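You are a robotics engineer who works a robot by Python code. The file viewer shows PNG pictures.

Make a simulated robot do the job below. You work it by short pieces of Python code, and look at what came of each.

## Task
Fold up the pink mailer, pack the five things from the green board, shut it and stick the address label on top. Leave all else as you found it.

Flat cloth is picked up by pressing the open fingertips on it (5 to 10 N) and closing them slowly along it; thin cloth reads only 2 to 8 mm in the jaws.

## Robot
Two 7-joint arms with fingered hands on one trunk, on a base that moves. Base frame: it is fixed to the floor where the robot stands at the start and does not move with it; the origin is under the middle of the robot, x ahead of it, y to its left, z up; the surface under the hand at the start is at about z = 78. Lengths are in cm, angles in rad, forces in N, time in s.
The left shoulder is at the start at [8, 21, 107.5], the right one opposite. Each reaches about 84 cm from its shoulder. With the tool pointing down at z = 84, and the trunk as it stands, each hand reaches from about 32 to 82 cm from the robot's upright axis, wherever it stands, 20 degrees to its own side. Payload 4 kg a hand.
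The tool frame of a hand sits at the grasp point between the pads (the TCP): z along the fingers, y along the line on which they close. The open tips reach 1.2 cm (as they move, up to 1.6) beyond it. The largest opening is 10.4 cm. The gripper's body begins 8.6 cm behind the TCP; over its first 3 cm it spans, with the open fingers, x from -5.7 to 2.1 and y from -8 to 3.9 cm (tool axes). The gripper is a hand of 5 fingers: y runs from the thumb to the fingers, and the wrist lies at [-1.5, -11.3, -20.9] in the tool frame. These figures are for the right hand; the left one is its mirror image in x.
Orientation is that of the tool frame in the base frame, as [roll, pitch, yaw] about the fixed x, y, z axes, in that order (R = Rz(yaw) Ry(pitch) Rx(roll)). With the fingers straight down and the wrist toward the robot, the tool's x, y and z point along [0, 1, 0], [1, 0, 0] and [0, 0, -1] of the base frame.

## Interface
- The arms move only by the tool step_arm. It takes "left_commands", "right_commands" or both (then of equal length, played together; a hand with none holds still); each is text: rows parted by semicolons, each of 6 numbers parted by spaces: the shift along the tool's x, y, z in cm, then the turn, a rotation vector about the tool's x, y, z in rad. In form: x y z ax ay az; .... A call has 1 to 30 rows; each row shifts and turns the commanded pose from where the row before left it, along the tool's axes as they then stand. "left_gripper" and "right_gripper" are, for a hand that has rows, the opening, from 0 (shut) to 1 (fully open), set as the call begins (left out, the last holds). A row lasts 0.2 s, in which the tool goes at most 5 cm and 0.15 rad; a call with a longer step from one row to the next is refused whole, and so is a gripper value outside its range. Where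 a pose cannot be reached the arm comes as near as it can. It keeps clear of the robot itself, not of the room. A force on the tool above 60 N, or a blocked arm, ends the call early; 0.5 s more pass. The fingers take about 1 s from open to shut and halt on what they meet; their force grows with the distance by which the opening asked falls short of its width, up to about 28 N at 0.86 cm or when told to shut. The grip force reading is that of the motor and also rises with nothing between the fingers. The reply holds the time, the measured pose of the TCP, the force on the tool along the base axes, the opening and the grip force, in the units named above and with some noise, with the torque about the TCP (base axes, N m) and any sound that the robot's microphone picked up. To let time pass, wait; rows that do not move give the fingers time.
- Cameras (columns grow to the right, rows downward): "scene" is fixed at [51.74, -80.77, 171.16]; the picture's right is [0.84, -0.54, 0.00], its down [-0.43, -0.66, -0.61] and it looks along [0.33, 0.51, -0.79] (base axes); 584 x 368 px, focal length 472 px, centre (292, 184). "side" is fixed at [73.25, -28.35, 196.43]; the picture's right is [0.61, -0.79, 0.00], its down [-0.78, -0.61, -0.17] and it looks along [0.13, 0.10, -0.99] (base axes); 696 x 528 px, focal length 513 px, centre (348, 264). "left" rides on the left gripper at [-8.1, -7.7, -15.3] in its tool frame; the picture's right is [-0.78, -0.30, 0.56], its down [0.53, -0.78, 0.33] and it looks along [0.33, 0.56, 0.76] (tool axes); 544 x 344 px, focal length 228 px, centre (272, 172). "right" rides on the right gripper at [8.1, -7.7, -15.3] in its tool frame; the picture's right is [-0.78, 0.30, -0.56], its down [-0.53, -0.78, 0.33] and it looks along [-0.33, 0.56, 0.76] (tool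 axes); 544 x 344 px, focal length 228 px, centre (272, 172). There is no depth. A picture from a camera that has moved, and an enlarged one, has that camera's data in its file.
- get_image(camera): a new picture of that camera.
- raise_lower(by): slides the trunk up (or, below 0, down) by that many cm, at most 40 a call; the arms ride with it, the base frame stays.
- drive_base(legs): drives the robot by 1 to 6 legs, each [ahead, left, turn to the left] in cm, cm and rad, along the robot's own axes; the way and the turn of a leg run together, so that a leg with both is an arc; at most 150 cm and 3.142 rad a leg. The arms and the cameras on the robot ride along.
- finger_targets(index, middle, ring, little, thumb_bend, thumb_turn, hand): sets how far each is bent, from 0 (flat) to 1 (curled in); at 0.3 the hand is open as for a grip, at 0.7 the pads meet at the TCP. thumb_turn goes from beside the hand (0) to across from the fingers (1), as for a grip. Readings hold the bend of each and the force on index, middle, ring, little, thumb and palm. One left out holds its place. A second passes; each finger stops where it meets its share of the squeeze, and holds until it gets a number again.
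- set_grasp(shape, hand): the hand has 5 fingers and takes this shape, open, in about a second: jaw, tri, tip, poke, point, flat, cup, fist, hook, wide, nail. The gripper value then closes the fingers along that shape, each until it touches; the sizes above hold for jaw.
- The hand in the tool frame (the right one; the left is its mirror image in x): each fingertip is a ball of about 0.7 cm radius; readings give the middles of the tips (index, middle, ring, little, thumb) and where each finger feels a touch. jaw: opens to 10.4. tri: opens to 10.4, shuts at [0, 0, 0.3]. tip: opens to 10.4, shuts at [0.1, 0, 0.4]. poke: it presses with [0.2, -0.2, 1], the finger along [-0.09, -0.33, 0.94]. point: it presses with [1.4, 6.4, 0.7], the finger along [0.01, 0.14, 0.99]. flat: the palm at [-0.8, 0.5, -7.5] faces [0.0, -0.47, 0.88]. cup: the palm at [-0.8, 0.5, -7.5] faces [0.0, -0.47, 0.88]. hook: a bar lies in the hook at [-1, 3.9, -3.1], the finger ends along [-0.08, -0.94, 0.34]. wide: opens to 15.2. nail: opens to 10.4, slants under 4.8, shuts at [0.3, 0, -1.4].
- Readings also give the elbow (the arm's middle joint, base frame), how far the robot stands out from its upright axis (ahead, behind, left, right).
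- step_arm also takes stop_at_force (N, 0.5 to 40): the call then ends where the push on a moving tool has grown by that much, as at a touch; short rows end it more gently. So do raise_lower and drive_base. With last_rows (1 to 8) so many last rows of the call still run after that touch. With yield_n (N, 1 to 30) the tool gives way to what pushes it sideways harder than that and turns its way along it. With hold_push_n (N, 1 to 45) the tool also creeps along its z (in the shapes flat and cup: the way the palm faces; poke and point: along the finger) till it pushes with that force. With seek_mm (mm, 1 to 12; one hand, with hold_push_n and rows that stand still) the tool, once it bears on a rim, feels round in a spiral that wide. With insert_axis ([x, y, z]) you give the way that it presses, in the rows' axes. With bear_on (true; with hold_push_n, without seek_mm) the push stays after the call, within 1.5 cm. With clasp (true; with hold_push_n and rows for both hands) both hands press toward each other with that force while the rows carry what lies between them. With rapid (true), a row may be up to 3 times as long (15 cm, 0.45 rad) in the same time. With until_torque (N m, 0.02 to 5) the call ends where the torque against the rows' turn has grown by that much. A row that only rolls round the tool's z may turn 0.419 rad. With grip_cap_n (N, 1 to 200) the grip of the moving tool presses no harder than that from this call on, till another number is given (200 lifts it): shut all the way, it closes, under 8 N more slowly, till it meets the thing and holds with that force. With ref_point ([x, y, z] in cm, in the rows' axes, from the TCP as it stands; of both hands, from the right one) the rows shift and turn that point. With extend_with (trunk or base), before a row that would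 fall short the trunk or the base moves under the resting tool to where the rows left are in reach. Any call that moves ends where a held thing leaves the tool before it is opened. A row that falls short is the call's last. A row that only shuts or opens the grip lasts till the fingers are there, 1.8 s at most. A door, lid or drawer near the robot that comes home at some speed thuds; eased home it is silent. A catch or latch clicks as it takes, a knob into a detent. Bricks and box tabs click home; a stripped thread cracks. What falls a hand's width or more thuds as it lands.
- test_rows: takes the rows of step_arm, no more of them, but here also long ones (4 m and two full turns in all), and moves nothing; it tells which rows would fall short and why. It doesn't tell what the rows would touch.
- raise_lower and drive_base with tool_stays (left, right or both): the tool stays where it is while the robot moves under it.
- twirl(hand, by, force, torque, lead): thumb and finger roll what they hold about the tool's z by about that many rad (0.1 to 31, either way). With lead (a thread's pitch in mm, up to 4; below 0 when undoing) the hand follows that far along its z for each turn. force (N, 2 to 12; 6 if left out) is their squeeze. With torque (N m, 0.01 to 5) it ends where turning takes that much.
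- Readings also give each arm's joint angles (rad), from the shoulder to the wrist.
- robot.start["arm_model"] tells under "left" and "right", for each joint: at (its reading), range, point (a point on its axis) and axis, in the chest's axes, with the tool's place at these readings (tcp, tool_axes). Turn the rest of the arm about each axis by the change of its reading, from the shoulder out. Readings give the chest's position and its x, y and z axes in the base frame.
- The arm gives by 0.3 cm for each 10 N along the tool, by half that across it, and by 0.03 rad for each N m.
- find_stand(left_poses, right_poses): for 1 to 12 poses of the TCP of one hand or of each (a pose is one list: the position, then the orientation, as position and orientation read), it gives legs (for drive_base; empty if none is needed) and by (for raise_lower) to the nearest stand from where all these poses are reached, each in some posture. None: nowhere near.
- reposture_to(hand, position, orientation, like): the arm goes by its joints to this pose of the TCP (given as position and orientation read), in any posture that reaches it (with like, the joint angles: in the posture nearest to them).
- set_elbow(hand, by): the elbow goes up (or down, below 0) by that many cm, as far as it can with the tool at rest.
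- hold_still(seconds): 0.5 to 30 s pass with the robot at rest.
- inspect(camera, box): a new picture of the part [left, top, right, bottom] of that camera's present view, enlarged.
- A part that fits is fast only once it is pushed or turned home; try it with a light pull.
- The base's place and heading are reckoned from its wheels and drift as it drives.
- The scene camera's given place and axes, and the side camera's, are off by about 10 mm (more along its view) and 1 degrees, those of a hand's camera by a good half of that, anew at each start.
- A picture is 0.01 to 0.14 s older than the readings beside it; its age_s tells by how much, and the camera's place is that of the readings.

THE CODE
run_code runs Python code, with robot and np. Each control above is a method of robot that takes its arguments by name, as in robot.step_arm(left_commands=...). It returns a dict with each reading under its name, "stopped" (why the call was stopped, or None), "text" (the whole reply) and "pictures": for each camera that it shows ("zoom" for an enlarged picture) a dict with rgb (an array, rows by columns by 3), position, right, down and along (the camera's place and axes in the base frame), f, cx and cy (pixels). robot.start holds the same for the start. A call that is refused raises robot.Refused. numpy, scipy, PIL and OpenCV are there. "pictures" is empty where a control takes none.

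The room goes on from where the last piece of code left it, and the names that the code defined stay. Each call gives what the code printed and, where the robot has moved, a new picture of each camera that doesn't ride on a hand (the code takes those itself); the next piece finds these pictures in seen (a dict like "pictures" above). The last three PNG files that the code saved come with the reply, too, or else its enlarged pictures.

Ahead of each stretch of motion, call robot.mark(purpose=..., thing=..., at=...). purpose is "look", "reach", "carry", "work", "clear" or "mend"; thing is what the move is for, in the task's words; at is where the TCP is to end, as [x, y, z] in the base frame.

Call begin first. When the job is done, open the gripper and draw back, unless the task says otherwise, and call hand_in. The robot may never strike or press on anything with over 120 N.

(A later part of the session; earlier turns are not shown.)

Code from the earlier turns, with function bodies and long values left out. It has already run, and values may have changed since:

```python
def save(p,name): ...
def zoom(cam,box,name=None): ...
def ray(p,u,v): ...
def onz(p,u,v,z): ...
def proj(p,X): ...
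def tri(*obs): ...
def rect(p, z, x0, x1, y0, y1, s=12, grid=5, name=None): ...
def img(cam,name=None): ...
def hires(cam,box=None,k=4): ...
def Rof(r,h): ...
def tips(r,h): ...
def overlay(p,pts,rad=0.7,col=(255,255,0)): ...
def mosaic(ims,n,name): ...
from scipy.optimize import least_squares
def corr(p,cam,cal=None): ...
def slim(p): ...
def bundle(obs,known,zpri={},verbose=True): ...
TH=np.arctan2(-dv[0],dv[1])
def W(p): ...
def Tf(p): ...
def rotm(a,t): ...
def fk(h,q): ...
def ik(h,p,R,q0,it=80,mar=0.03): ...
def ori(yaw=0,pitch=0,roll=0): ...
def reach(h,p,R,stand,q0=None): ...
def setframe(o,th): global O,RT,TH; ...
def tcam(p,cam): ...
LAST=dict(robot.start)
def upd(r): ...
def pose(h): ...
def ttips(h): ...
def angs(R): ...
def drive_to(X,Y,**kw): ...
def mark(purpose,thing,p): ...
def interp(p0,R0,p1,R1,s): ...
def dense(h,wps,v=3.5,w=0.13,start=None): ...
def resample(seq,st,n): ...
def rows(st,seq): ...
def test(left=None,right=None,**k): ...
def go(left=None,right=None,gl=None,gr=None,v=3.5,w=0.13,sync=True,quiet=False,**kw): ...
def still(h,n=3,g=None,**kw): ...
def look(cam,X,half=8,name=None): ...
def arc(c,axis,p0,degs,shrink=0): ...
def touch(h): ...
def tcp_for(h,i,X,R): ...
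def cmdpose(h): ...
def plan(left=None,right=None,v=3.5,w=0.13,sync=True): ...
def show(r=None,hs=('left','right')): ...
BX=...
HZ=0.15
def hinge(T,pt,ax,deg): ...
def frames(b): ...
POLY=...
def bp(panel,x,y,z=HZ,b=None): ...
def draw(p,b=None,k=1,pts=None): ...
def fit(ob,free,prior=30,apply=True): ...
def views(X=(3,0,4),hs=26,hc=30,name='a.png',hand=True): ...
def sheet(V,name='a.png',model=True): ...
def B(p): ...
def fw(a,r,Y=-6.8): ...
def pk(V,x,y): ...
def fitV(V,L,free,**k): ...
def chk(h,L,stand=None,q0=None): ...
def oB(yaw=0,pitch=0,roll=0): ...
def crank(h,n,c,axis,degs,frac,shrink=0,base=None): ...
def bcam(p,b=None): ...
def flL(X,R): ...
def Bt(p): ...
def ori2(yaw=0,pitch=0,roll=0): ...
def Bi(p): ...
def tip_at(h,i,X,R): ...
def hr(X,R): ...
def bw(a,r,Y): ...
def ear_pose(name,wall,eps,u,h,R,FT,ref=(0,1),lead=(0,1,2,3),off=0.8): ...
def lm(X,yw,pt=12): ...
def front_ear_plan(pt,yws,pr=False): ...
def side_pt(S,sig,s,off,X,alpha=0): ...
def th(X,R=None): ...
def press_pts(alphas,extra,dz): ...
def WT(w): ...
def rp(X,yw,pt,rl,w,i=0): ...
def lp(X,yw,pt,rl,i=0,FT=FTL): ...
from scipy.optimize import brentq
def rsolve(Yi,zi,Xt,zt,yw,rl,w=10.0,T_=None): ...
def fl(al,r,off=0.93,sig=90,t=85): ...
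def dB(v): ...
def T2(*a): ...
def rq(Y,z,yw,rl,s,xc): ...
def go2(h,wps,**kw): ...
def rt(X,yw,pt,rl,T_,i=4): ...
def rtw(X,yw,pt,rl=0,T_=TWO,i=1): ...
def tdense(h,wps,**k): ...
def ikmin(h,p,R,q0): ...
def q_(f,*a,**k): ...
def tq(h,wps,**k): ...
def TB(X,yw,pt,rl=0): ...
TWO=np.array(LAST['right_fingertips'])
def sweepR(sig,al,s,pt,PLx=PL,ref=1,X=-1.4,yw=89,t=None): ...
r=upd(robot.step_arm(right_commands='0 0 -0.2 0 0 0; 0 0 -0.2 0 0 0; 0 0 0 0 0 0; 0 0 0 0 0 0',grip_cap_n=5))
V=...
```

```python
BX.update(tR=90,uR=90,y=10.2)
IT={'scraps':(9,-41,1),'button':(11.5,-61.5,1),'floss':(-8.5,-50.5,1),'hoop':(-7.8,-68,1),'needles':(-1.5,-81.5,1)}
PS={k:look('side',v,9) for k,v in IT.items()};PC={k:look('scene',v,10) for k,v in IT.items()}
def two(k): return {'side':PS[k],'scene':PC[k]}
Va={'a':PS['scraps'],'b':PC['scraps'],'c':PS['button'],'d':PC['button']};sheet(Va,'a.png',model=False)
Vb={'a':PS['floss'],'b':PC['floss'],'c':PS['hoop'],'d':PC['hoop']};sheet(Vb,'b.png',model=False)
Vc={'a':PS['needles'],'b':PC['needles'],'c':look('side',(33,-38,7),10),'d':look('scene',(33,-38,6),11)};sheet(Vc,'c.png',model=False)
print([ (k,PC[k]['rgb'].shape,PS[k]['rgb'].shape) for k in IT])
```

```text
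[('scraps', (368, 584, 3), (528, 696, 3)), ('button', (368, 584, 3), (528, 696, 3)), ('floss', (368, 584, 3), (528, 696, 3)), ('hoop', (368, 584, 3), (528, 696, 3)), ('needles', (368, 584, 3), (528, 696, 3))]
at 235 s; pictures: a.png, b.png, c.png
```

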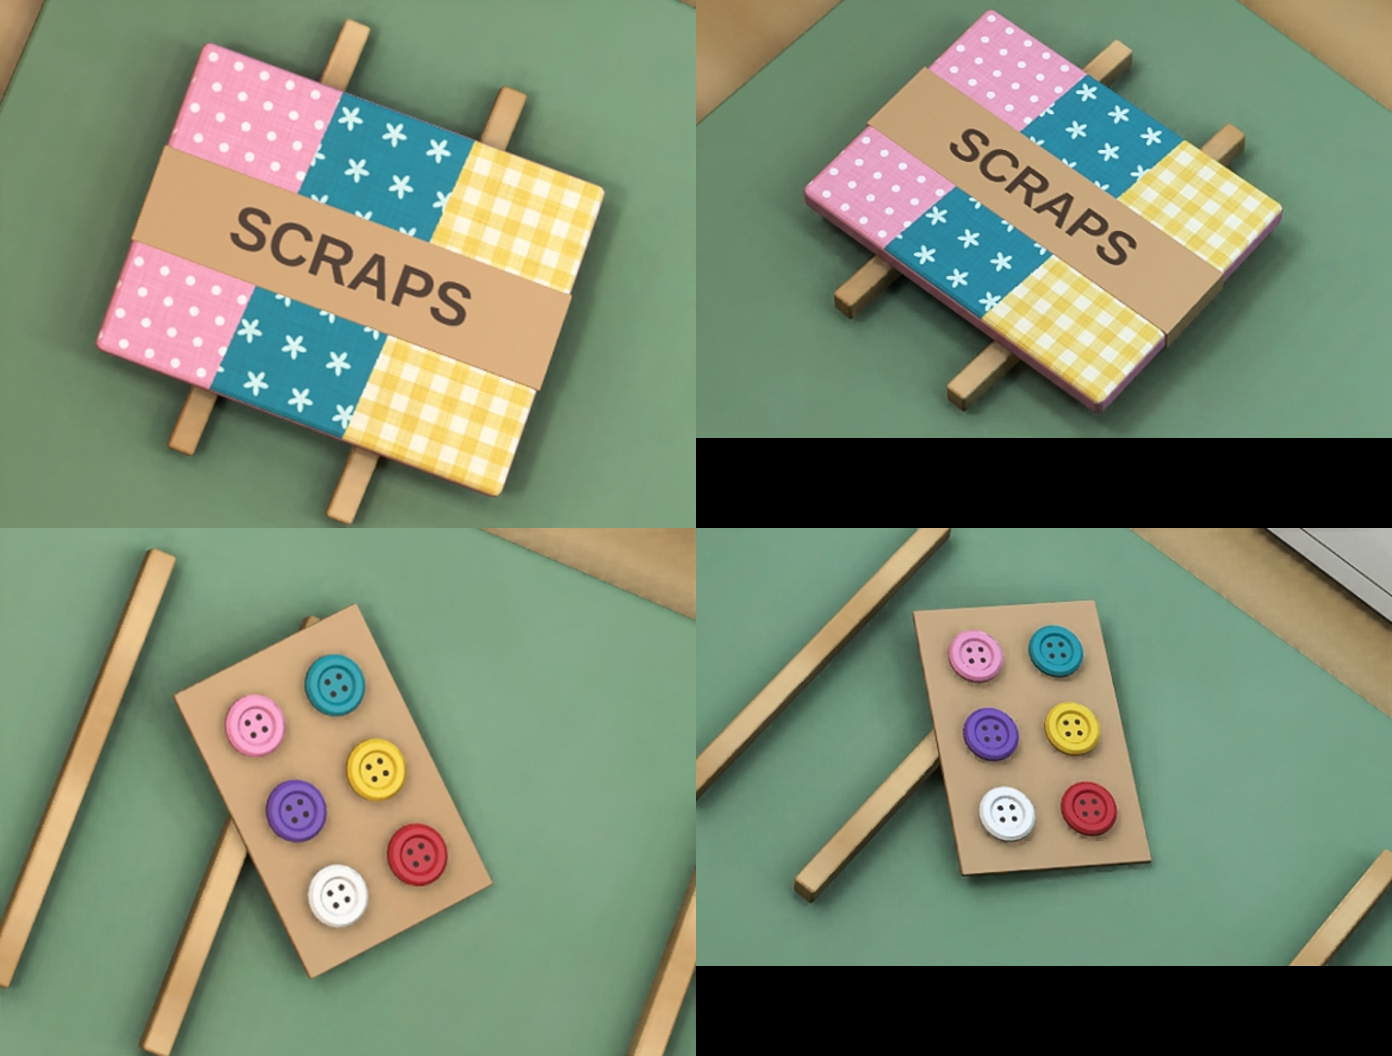

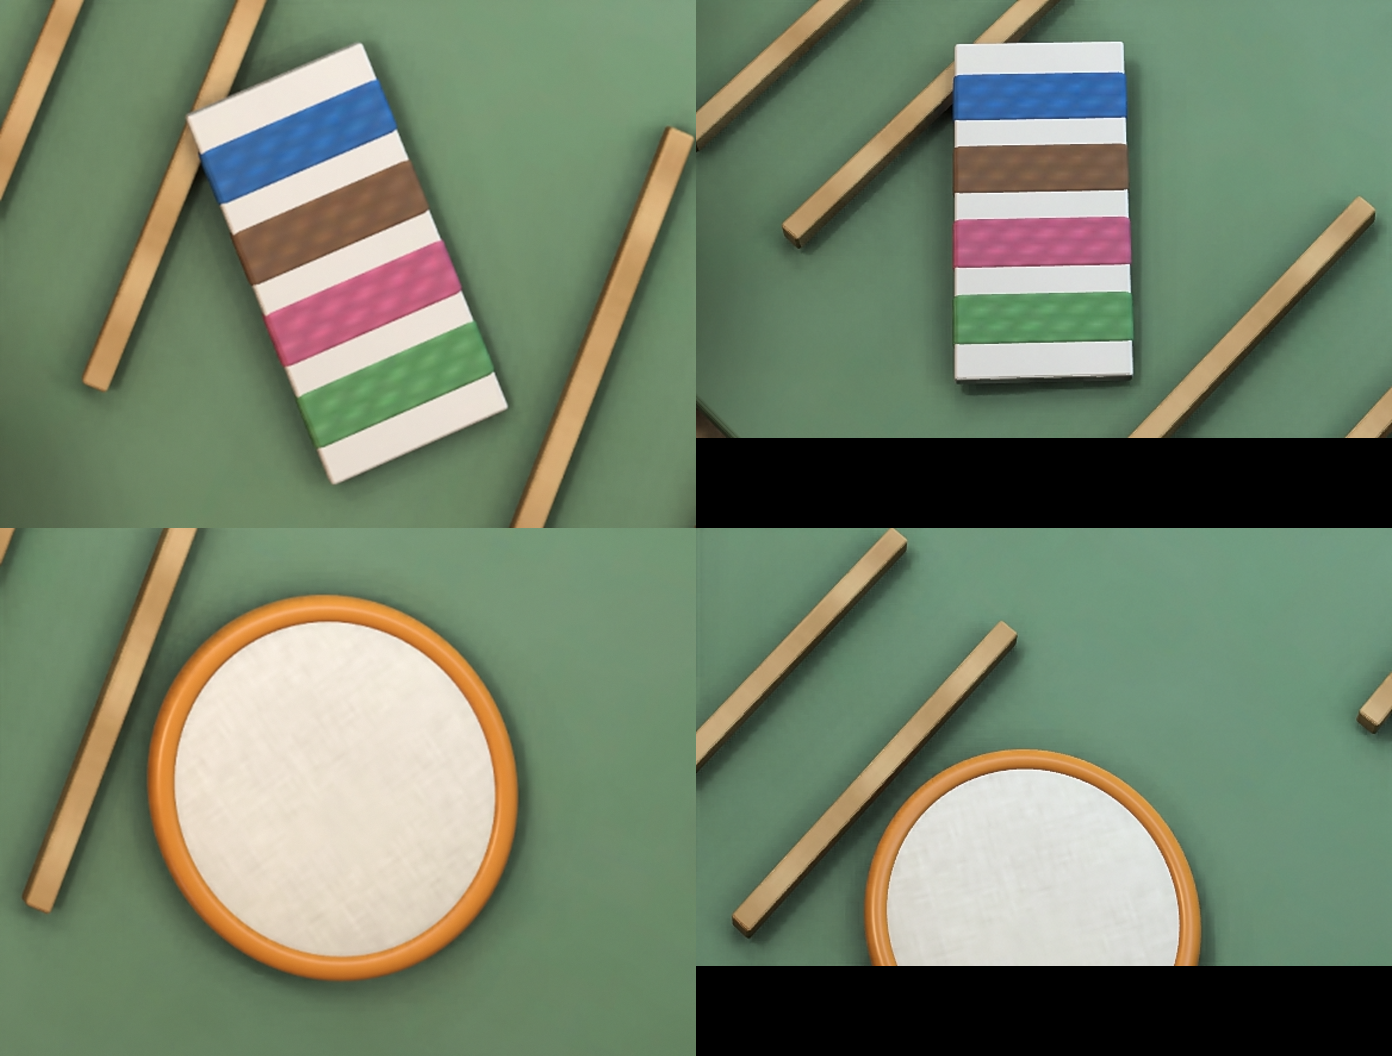

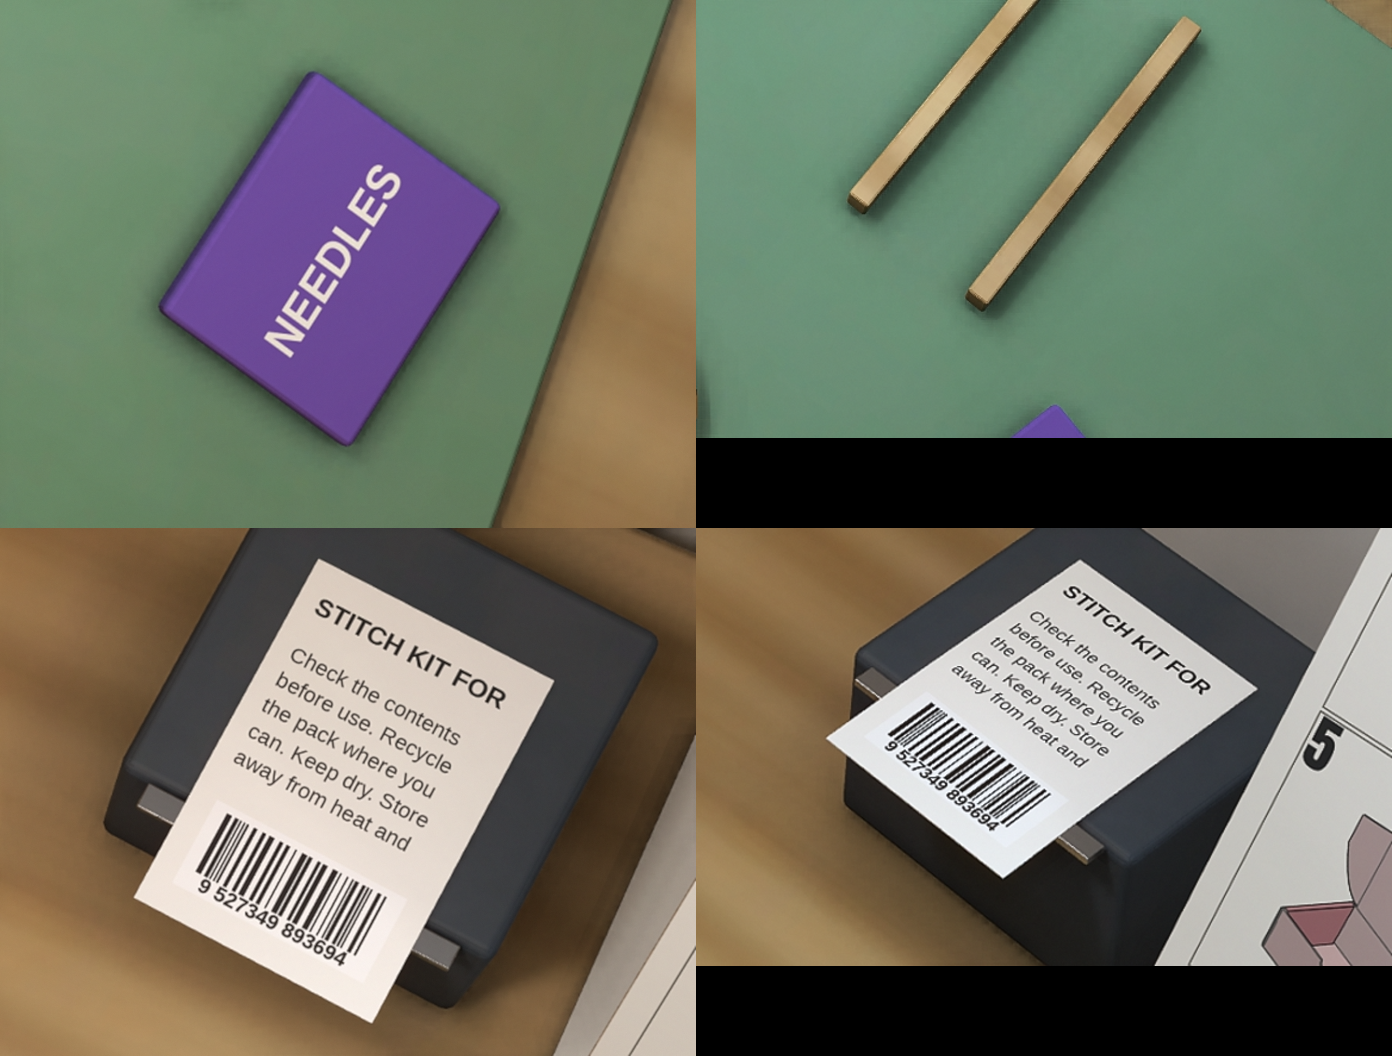

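```python
def T3(Vx,a,b):
    X,e=tri(*[(p,uv[0],uv[1]) for p,uv in(pk(Vx,*a),pk(Vx,*b))]);return X.round(2),round(max(e),1)
def OZ(Vx,a,z): p,uv=pk(Vx,*a);return onz(p,uv[0],uv[1],z)
OBJ={}
for nm,Vx,A,Bq in[('scraps',Va,[(207,42),(606,188),(499,496),(96,344)],[(989,9),(1284,208),(1101,403),(803,191)]),
 ('rail',Va,[(356,23),(181,448),(514,92),(339,517),(155,1050)],[(1124,44),(843,303),(1236,128),(956,395),(803,887)]),
 ('button',Va,[(175,696),(356,603),(492,883),(312,978)],[(913,612),(1094,600),(1151,860),(962,874)]),
 ('btn',Va,[(255,725),(417,854),(338,896)],[(975,655),(1089,808),(1006,812)]),
 ('floss',Vb,[(187,117),(362,43),(508,406),(334,484)],[(955,44),(1123,41),(1133,375),(955,378)]),
 ('rail2',Vb,[(95,385),(681,133),(38,905)],[(790,231),(1367,203),(741,919)]),
 ('needle0',Vc,[(313,71)],[(1056,404)]),
 ('label',Vc,[(317,559),(554,681),(372,1023),(134,897)],[(1080,560),(1257,689),(1002,878),(826,739)]),
 ('bar',Vc,[(138,806),(448,965)],[(856,683),(1088,858)])]:
    P=[T3(Vx,a,b) for a,b in zip(A,Bq)];OBJ[nm]=np.array([p[0] for p in P]);print(nm,[(p[0].tolist(),p[1]) for p in P])
    if len(P)==4: print('   centre',OBJ[nm].mean(0).round(2),'sides',[round(float(np.linalg.norm(OBJ[nm][i]-OBJ[nm][(i+1)%4])),2) for i in range(4)],'ang',[round(float(np.degrees(np.arctan2(*(OBJ[nm][(i+1)%4]-OBJ[nm][i])[[1,0]]))),1) for i in range(4)])
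z=OBJ['needle0'][0,2]
N=np.array([OZ(Vc,a,z) for a in[(313,71),(501,207),(347,444),(162,307)]]);OBJ['needles']=N;print('needles',N.round(2).tolist(),N.mean(0).round(2),[round(float(np.linalg.norm(N[i]-N[(i+1)%4])),2) for i in range(4)],[round(float(np.degrees(np.arctan2(*(N[(i+1)%4]-N[i])[[1,0]]))),1) for i in range(4)])
for z in(1.0,1.4,1.8,2.2):
    a=np.array([OZ(Vb,q,z) for q in[(175,785),(495,790),(334,621),(337,956)]]);b=np.array([OZ(Vb,q,z) for q in[(887,918),(1180,918),(1030,769)]])
    def circ(P):
        A_=np.c_[2*P[:,:2],np.ones(len(P))];s=np.linalg.lstsq(A_,(P[:,:2]**2).sum(1),rcond=None)[0];return s[:2].round(2),round(float(np.sqrt(s[2]+s[0]**2+s[1]**2)),2)
    o=np.array([OZ(Vb,q,z-0.3) for q in[(149,785),(518,790),(332,595),(337,980)]])
    print(z,circ(a),circ(b),circ(o))
```

```text
scraps [([12.68, -35.34, 2.34], 1.6), ([13.48, -46.22, 2.28], 0.8), ([5.18, -46.8, 2.35], 0.2), ([4.44, -35.89, 2.22], 1.2)]
   centre [  8.94 -41.06   2.3 ] sides [10.91, 8.32, 10.94, 8.26] ang [-85.8, -176.0, 93.9, 3.8]
rail [([14.86, -38.71, 1.59], 0.6), ([2.96, -38.96, 1.34], 1.1), ([14.88, -43.15, 1.69], 0.1), ([3.04, -43.36, 1.35], 1.0), ([3.29, -59.37, 1.37], 1.7)]
button [([11.75, -56.3, 2.22], 0.7), ([15.96, -59.77, 1.78], 0.3), ([10.84, -65.82, 1.0], 0.1), ([6.63, -62.35, 1.46], 1.2)]
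   centre [ 11.3  -61.06   1.62] sides [5.47, 7.96, 5.48, 7.96] ang [-39.5, -130.2, 140.5, 49.8]
btn [([11.92, -58.47, 2.16], 0.5), ([10.68, -63.67, 1.46], 0.0), ([8.82, -62.12, 1.78], 0.6)]
floss [([-6.8, -45.06, 2.11], 1.1), ([-3.2, -48.5, 1.86], 0.8), ([-10.07, -55.65, 1.16], 1.0), ([-13.67, -52.24, 1.58], 1.6)]
   centre [ -8.44 -50.36   1.68] sides [4.99, 9.94, 4.98, 9.95] ang [-43.7, -133.9, 136.6, 46.3]
rail2 [([-13.96, -45.65, 1.52], 1.1), ([-1.86, -57.04, 1.51], 0.0), ([-13.65, -61.62, 1.6], 1.1)]
needle0 [([2.63, -78.9, 1.23], 1.1)]
label [([38.75, -34.46, 7.7], 0.9), ([38.16, -42.05, 7.73], 0.0), ([26.8, -41.18, 7.61], 0.8), ([27.41, -33.6, 7.55], 0.5)]
   centre [ 32.78 -37.82   7.65] sides [7.61, 11.39, 7.6, 11.37] ang [-94.4, 175.6, 85.4, -4.3]
bar [([29.94, -32.64, 7.41], 0.5), ([29.27, -42.5, 7.51], 0.5)]
needles [[2.61, -78.88, 1.23], [1.42, -84.57, 1.23], [-5.75, -82.97, 1.23], [-4.56, -77.39, 1.23]] [ -1.57 -80.95   1.23] [5.81, 7.35, 5.71, 7.32] [-101.8, 167.5, 78.0, -11.7]
1.0 (array([ -7.79, -67.72]), 4.19) (array([ -7.62, -67.44]), 4.21) (array([ -7.79, -67.75]), 4.83)
1.4 (array([ -7.76, -67.61]), 4.17) (array([ -7.73, -67.5 ]), 4.19) (array([ -7.77, -67.64]), 4.81)
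1.8 (array([ -7.74, -67.5 ]), 4.16) (array([ -7.85, -67.56]), 4.17) (array([ -7.74, -67.53]), 4.8)
2.2 (array([ -7.72, -67.39]), 4.14) (array([ -7.96, -67.62]), 4.16) (array([ -7.72, -67.42]), 4.78)
at 235 s; pictures: none, as the robot has not moved
```

```python
pl,Rl=pose('left')
tg=pl+np.array([-1.0,6.5,4.5])
mark('clear','pink mailer',tg)
r=go2('left',[(pl+[0,0.3,2.0],Rl,1.4),(tg,Rl,3)])
r=upd(robot.step_arm(right_commands='0 0 -0.1 0 0 0',grip_cap_n=8)) if False else r
c=Tf(LAST['chest position']);print(c)
mark('carry','pink mailer',pose('right')[0]+[0,-20.5,0])
r=drive_to(c[0],c[1]-20.5);show(r)
print(Tf(LAST['chest position']),LAST['robot x, y, heading'],TH)
BX['y']-=20.5
V={'side':look('side',B((0,-5,4)),26),'scene':look('scene',B((0,-5,5)),28),'right':tcam(img('right'),'right'),'left':tcam(img('left'),'left')}
sheet(V,'b.png',model=True);sheet(V,'a.png',model=False)
```

```text
left t=236.4 [-1.48 34.11  5.63] ypr [-74.3  21.4   2.3] F [-0.  -1.   0.6] w 9.62 ff [0.0, 0.1, 0.0, 0.0, 0.1, 0.1] elb [-36.  51.  27.] touch None
[-45.95   3.42  39.41]
left t=238.4 [-1.21 14.51  5.63] ypr [-73.9  21.3   2.3] F [-0.8  0.9  0. ] w 9.62 ff [0.1, 0.0, 0.1, 0.0, 0.0, 0.1] elb [-36.  31.  26.] touch None
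right t=238.4 [ -0.48 -21.58   1.99] ypr [87.4 -0.1  0.1] F [-0.2  0.3  0.7] w 1.04 ff [0.0, 4.1, 0.0, 0.0, 3.5, 0.0] elb [-22. -53.  19.] touch [(1, array([  0.59, -19.78,   1.48])), (4, array([ -0.46, -20.53,   1.76]))]
[-45.37 -16.53  39.5 ] [25.6, -20.22, 0.227] 0.2273937242458148
at 238 s; pictures: scene, side, b.png, a.png
```

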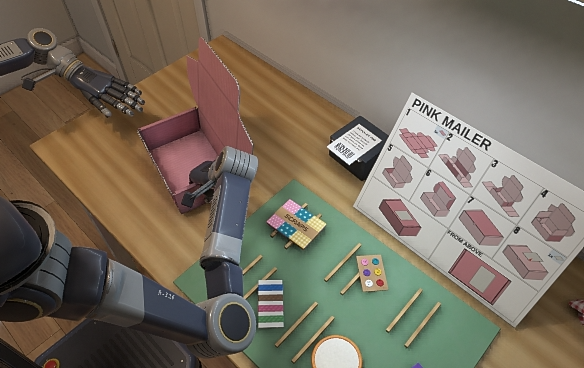

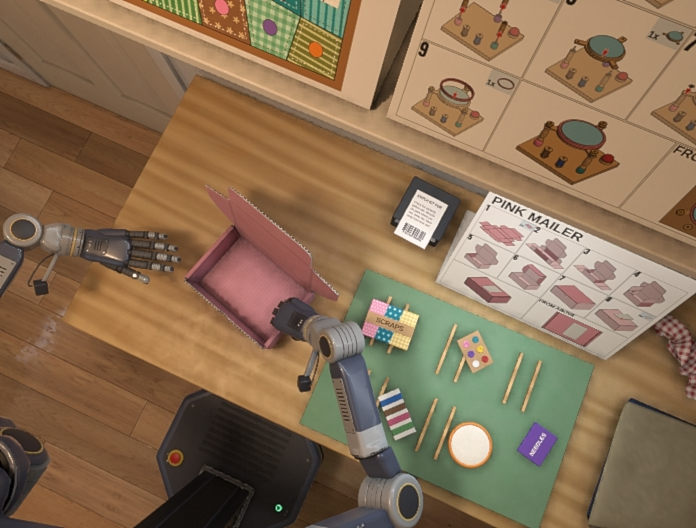

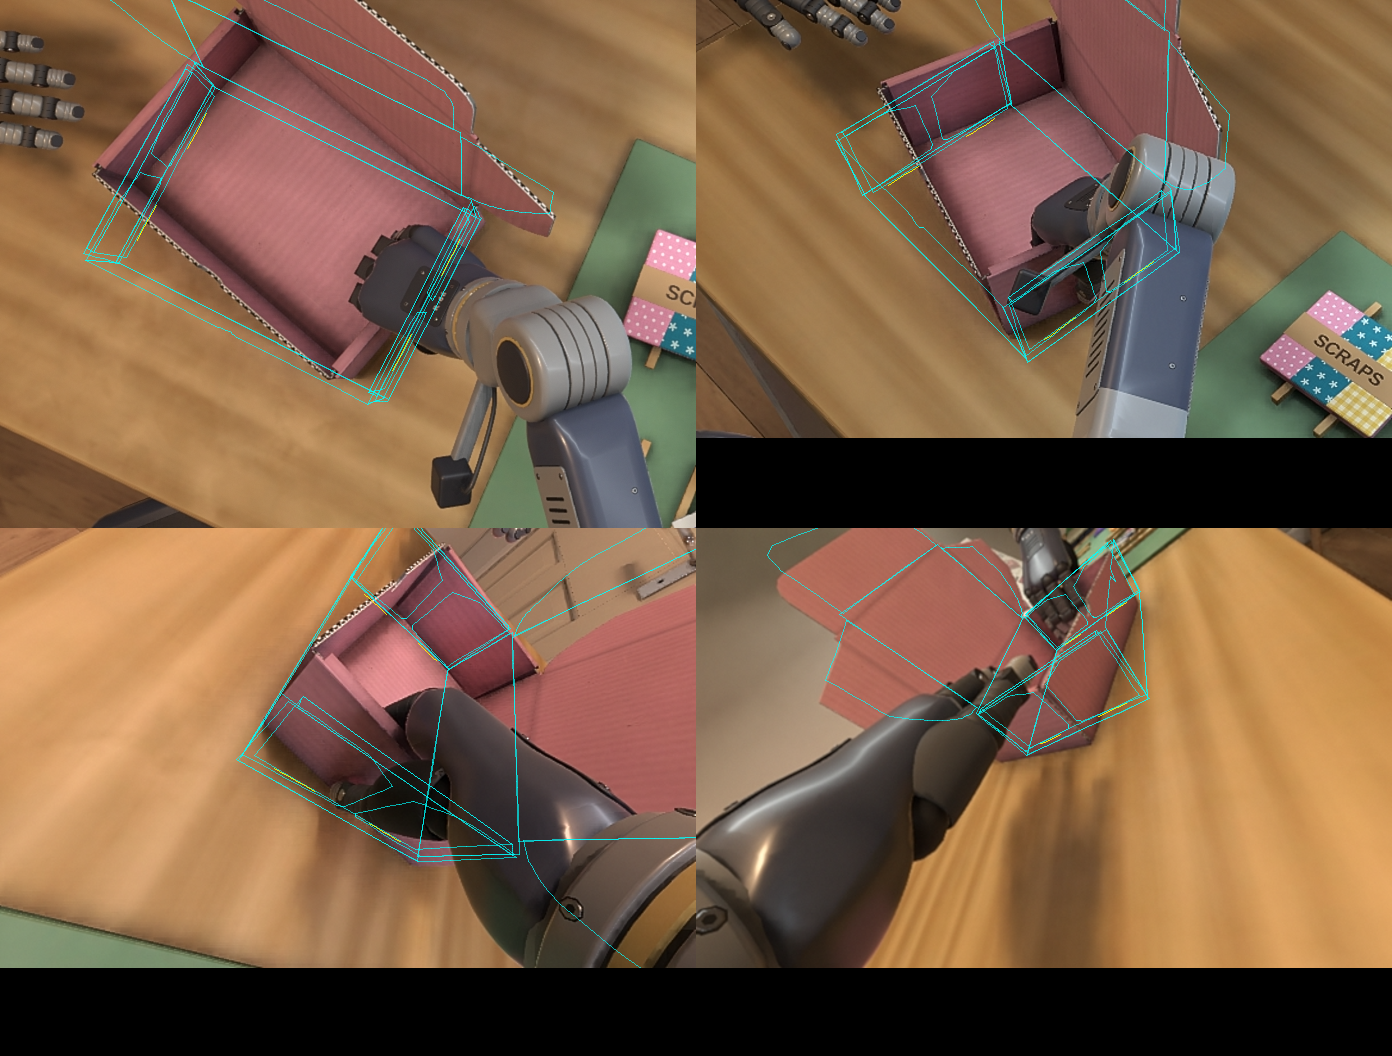

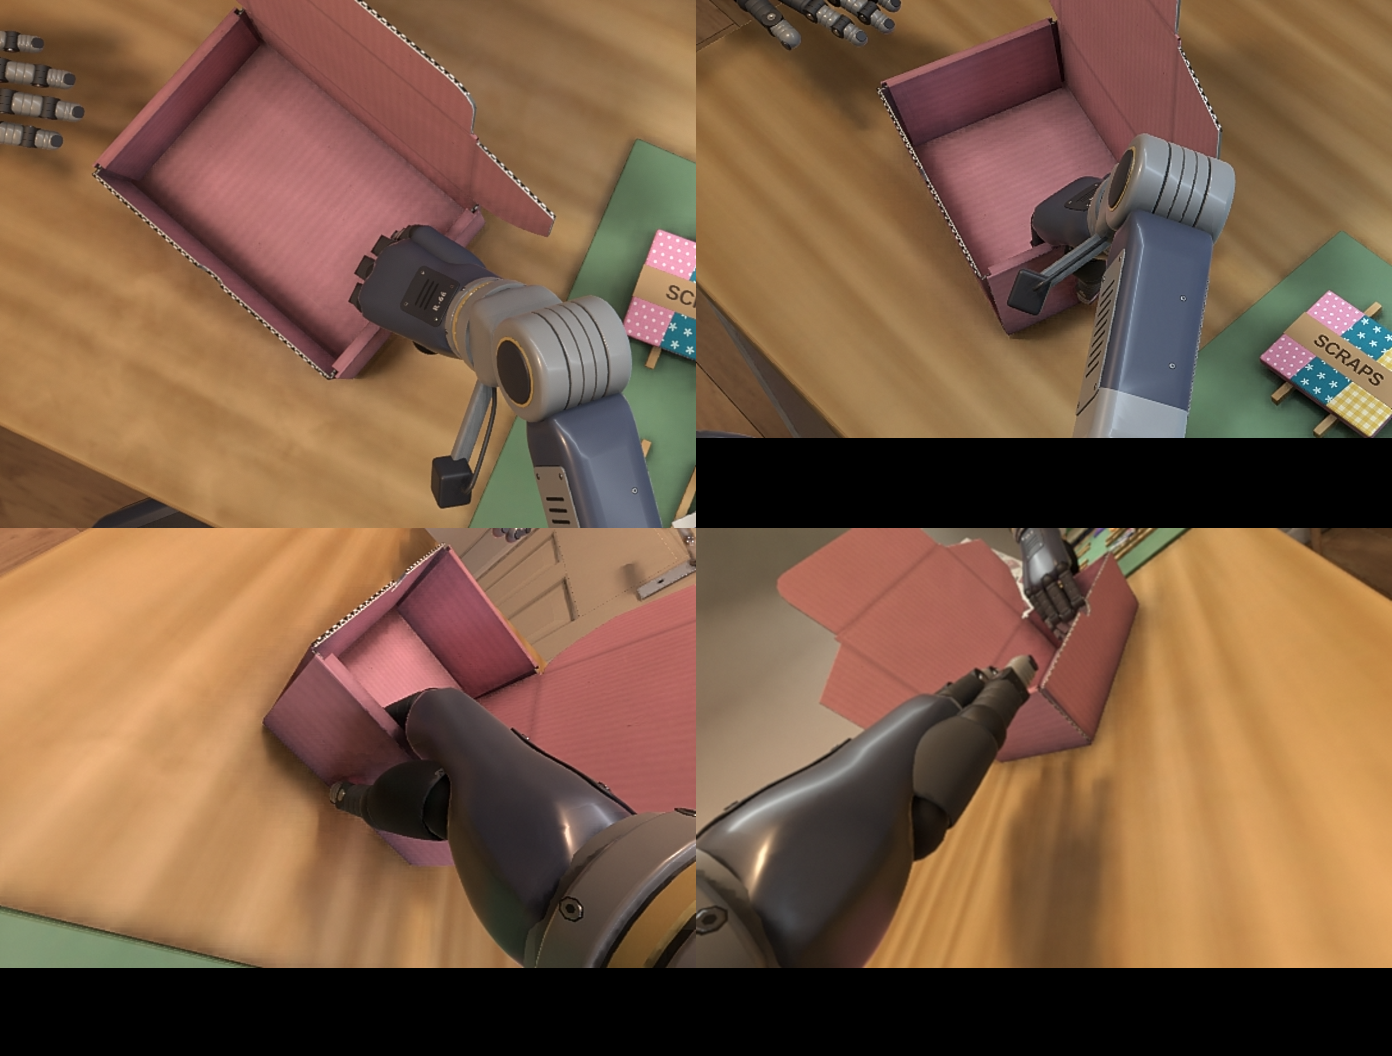

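```python
pr,Rr=pose('right');Rn=ori2(95,0,0);tg=pr+np.array([-1.2,0,0.15])
mark('carry','pink mailer',tg)
r=go(right=[interp(pr,Rr,tg,Rn,min(1,(i+1)/5)) for i in range(7)],v=5,w=0.15,grip_cap_n=18)
BX.update(x=0.5,y=-9,yaw=2)
V={'side':look('side',B((0,-5,4)),26),'scene':look('scene',B((0,-5,5)),28),'right':tcam(img('right'),'right'),'left':tcam(img('left'),'left')}
sheet(V,'a.png',model=False)
```

```text
right t=240.6 [ -1.95 -21.74   2.22] ypr [94.9 -0.1  0.1] F [1.1 0.  0.6] w 0.99 ff [7.3, 7.4, 0.0, 0.1, 14.6, 0.0] elb [-22. -53.  19.] touch [(0, array([ -2.85, -19.43,   1.95])), (1, array([ -1.26, -19.93,   1.82])), (4, array([ -2.05, -20.67,   2.1 ]))]
at 241 s; pictures: scene, side, a.png
```

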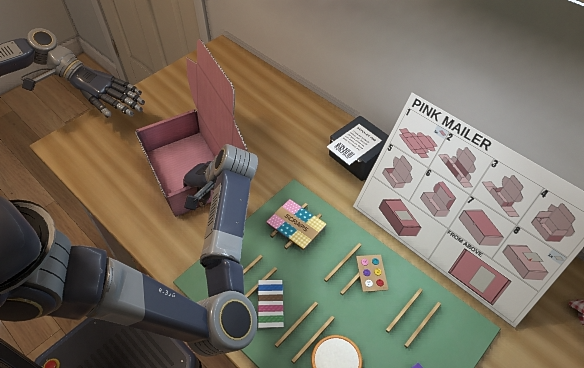

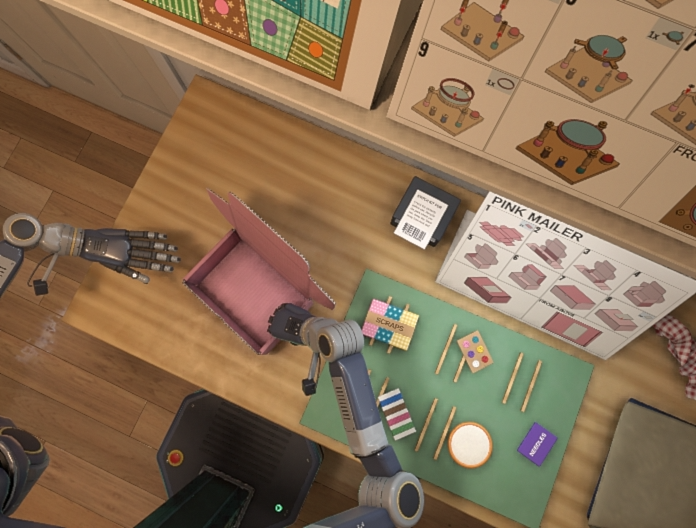

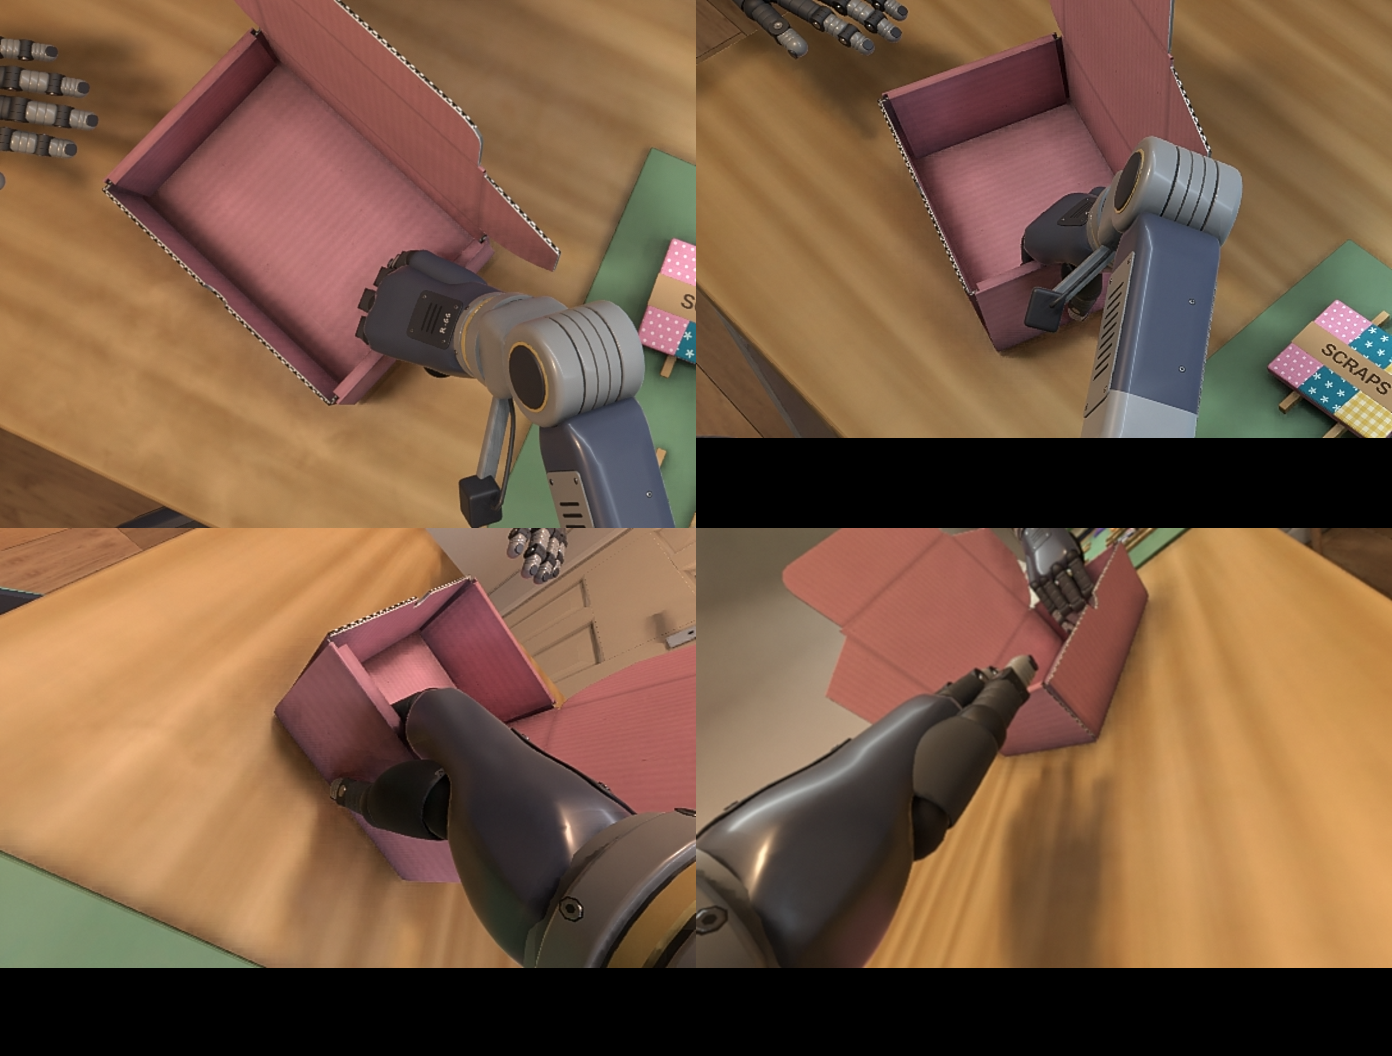

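```python
BX.update(x=2,y=-9,yaw=-19)
L=[(105,187,'front',-15.35,11.55),(333,404,'front',-15.35,-11.55),(880,104,'front',-15.35,11.55),(971,296,'front',-15.35,-11.55),(253,30,'sL',7.82,19.65),(1057,33,'sL',7.82,19.65),(105,179,'sL',-7.82,19.65),(881,94,'sL',-7.82,19.65),(1000,352,'base',-7.8,-11.9),(357,402,'base',-7.8,-11.9),(279,65,'base',7.55,11.1,.27),(1069,104,'base',7.55,11.1,.27),(159,195,'base',-7.0,11.1,.27),(221,297,'front',-14.3,0)]
fitV(V,L[:12],['x','y','yaw','aF'])
def refr(obs,apply=True):
    """obs: (table-frame hand picture,(u,v),X_table); fits a planar correction of the robot frame"""
    def f(x):
        Q=rotm([0,0,1],x[2]);c=np.r_[Tf(LAST['chest position'])[:2],0];res=[]
        for p,uv,X in obs:
            Xr=(np.array(X)-c-[x[0],x[1],0])@Q+c;z=(Xr-p['position'])@p['along'];res+=list((proj(p,Xr)-uv)*z/p['f']/0.1)
        return np.r_[res,x[0]/1,x[1]/1,x[2]/0.01]
    s=least_squares(f,np.zeros(3),loss='soft_l1');x=s.x;print('dx,dy,dth',x[:2].round(2),np.degrees(x[2]).round(2),'res',np.linalg.norm(s.fun[:-3].reshape(-1,2),axis=1).round(1))
    if apply:   # true = c + d + Q (old - c)
        Q=rotm([0,0,1],x[2]);c=np.r_[Tf(LAST['chest position'])[:2],0];cb=W(c);thn=TH-x[2];setframe(cb-rotm([0,0,1],thn)@(c+[x[0],x[1],0]),thn)
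    return x
ob=[(*pk(V,329,634),bp('front',-15.35,-11.55)),(*pk(V,469,577),bp('front',-15.35,11.55)),(*pk(V,274,712),B((-7.82,-12.0,0.1))),(*pk(V,421,631),B((-7.3,11.1,0.27))),(*pk(V,559,708),bp('sL',7.82,19.65)),
(*pk(V,1098,740),B((-7.82,12.0,0.1))),(*pk(V,1006,755),B((7.82,12,0.1))),(*pk(V,1040,686),bp('sL',-7.82,19.65)),(*pk(V,1148,594),B((-7.82,-12.0,0.1))),(*pk(V,1122,540),bp('front',-15.35,-11.55))]
refr(ob,False)
sheet(V,'b.png',model=True)
```

```text
{'x': 2.48, 'y': -9.52, 'yaw': -17.57, 'aF': 86.41} res(mm) [2.  0.1 3.  0.8 1.7 0.4 2.8 1.6 1.7 1.  3.8 3.2]
dx,dy,dth [ 0.22 -0.77] 1.02 res [2.7 3.5 1.8 4.4 2.5 2.7 2.7 2.8 6.5 1.9]
at 241 s; pictures: b.png
```

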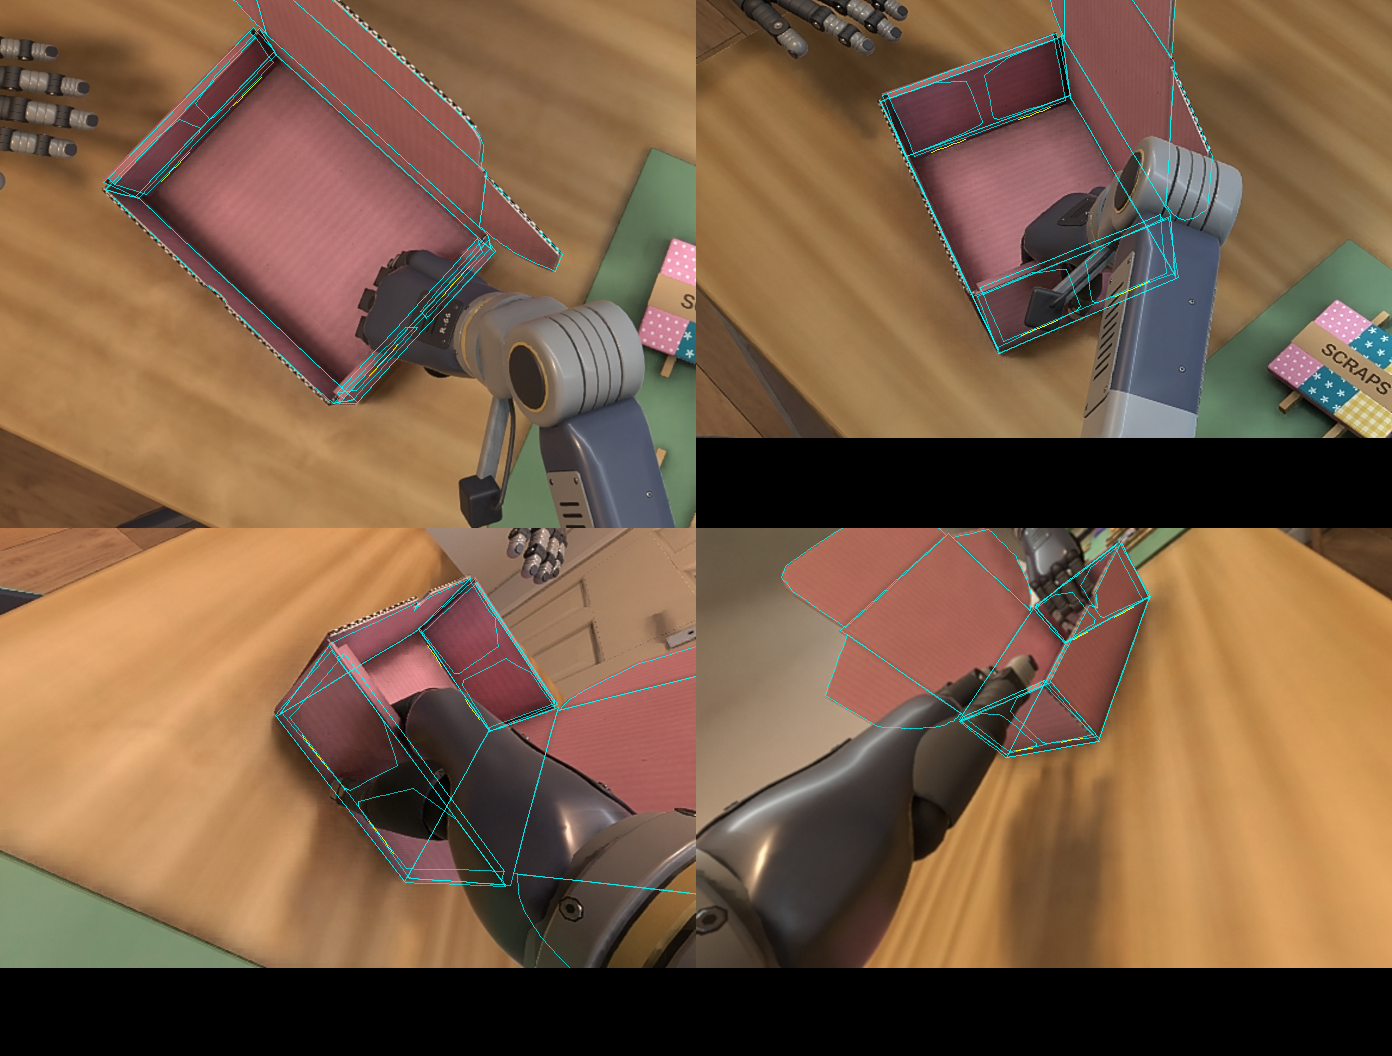

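```python
from matplotlib.path import Path as MPath
```

```text
Traceback (most recent call last):
  File "code132", line 1, in <module>
    from matplotlib.path import Path as MPath
ModuleNotFoundError: No module named 'matplotlib'
at 241 s; pictures: none, as the robot has not moved
```

```python
def WTw(w):
    if w<=10.4: return WT(w)
    t=(w-10.4)/4.73;return WT(10.4)*(1-t)+TWO*t
FLEN=[(4.6,2.7,2.0),(5.1,3.2,2.1),(4.8,2.9,2.0),(3.7,2.1,1.8)];MCP=np.array([[1.0,1.35,-6.75],[-0.9,1.45,-6.76],[-2.7,1.2,-6.9],[-4.4,0.8,-7.2]])
def finger(i,tip):
    L1,L2,L3=FLEN[i];v=tip[1:]-MCP[i,1:];ch=np.linalg.norm(v)
    f=lambda a:np.array([L1+L2*np.cos(a)+L3*np.cos(1.67*a),L2*np.sin(a)+L3*np.sin(1.67*a)])
    a=0 if ch>=L1+L2+L3 else brentq(lambda a:np.linalg.norm(f(a))-ch,0,2.0);e=f(a);b=np.arctan2(v[1],v[0])-np.arctan2(e[1],e[0])
    P=MCP[i,1:]+L1*np.array([np.cos(b),np.sin(b)]);D=P+L2*np.array([np.cos(a+b),np.sin(a+b)]);xs=MCP[i,0]+(tip[0]-MCP[i,0])*np.array([0.5,0.8])
    return np.array([MCP[i],[xs[0],*P],[xs[1],*D],tip])
def hand_spheres(h,T_):
    T_=np.array(T_,float)*([-1,1,1] if h=='left' else 1);S=[];N=[]
    def seg(a,b,r0,r1,nm,n=4):
        for t in np.linspace(0,1,n): S.append(np.r_[np.array(a)*(1-t)+np.array(b)*t,r0*(1-t)+r1*t]);N.append(nm)
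    for i,nm in enumerate(('index','middle','ring','little')):
        J=finger(i,T_[i]);seg(J[0],J[1],1.15,1.0,nm+'1',5);seg(J[1],J[2],1.0,0.88,nm+'2');seg(J[2],J[3],0.88,0.75,nm+'3',3)
    base=np.array([0.5,-3.3,-8.6]);mid=base+(T_[4]-base)*0.45+[0,-0.3,0];seg(base,mid,2.0,1.5,'thenar');seg(mid,T_[4],1.15,0.78,'thumb',6)
    for x in(0.3,-1.8,-3.9): seg([x,0.6,-8.2],[x*0.6-0.7,-5.2,-12.6],1.9,2.4,'palm',5)
    seg([-1.5,-6,-14],[-1.5,-11.3,-20.9],3.6,4.8,'wrist');seg([0,-8.5,-16.5],[8.1,-8.3,-16.0],0.8,0.8,'bracket',6);S.append(np.r_[8.6,-8.5,-16.4,2.2]);N.append('camera')
    S=np.array(S)
    if h=='left': S[:,0]*=-1
    return S,N
def polydist(P,poly):
    poly=np.array(poly,float);A=poly;Bq=np.roll(poly,-1,0);d=Bq-A
    t=np.clip(((P[:,None,:2]-A)*d).sum(-1)/(d*d).sum(-1),0,1);e=np.linalg.norm(P[:,None,:2]-(A+t[...,None]*d),axis=-1).min(1)
    x,y=P[:,0:1],P[:,1:2];ins=((((A[:,1]>y)!=(Bq[:,1]>y))&(x<(Bq[:,0]-A[:,0])*(y-A[:,1])/(Bq[:,1]-A[:,1]+1e-12)+A[:,0])).sum(1)%2)==1
    return np.hypot(np.where(ins,0,e),P[:,2]-HZ)-0.125
def clear(h,path,T_,b=None,skip=('eFL','eFR','eBL','eBR','base'),thr=1.5,extra=None):
    F=frames(BX if b is None else b);S,N=hand_spheres(h,T_);best={}
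    if extra is not None: S=np.vstack([S,extra]);N=N+['held']*len(extra)
    for k,(p,R) in enumerate(path):
        X=p+S[:,:3]@R.T
        for n,pl in POLY.items():
            if n in skip: continue
            d=polydist((X-F[n][:3,3])@F[n][:3,:3],pl)-S[:,3];j=np.argmin(d)
            if d[j]<best.get(n,(thr,))[0]: best[n]=(round(float(d[j]),1),N[j],k)
    return best
def TT(X,yw,pt=0,rl=0): return (np.array(X,float),ori2(yw,pt,rl))
SC=OBJ['scraps'].mean(0)
A1=TT((-2.6,-22.0,10.2),90);A2=TT((-3.5,-33,10.5),58);A3=TT((4,-40,8.5),24);A4=TT((SC[0],SC[1]+0.5,5.5),4)
path=dense('right',[A1,A2,A3,A4],v=4.2,w=0.14,start=pose('right'));print(len(path),clear('right',path[2:],WT(9.9),thr=3));print(tq('right',[A1,A2,A3,A4,TT((SC[0],SC[1]+0.5,2.3),4)],v=4.2,w=0.14))
```

```text
14 {'sR': (1.5, 'index3', 0), 'tR': (1.3, 'index3', 0), 'uR': (1.3, 'index3', 0), 'wR': (2.3, 'little3', 2)}
(15, 'every row is in reach')
at 241 s; pictures: scene, side
```

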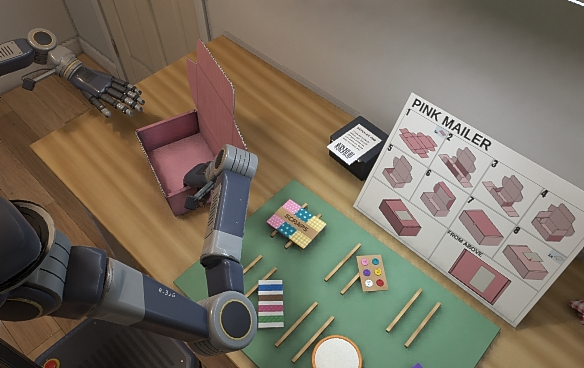

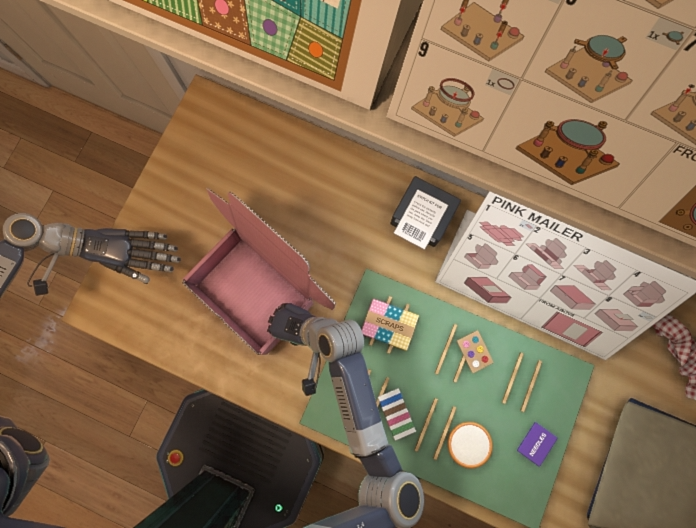

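```python
p0=pose('right')
mark('reach','SCRAPS pack',(SC[0],SC[1]+0.3,2.4))
sq=[p0]+dense('right',[(*A1,3),A2,A3,A4],v=4.2,w=0.14,start=p0)
r=go2('right',sq,v=5,w=0.15,gr=10.1/15.2,grip_cap_n=8)
print(LAST['right_fingertips'],LAST['right_joint angles'])
PR=tcam(hires('right',k=2),'right')
pts=np.vstack([OBJ['scraps'],OBJ['rail'],OBJ['button'],OBJ['floss'],OBJ['label'],OBJ['rail2']])
overlay(PR,pts,rad=0.12).save('a.png')
```

```text
right t=246.1 [  8.93 -40.38   5.34] ypr [3.9 0.  0.2] F [-0.4  0.9  0.4] w 10.42 ff [0.0, 0.0, 0.1, 0.1, 0.0, 0.0] elb [-28. -55.  17.] touch None
[[0.57, 5.84, 0.29], [-1.1, 5.77, 0.34], [-2.7, 5.9, 0.02], [-4.31, 5.65, -1.98], [-0.02, -5.81, 0.13]] [0.976, 0.733, -1.234, 1.644, 0.517, -1.23, 0.326]
at 246 s; pictures: scene, side, a.png
```

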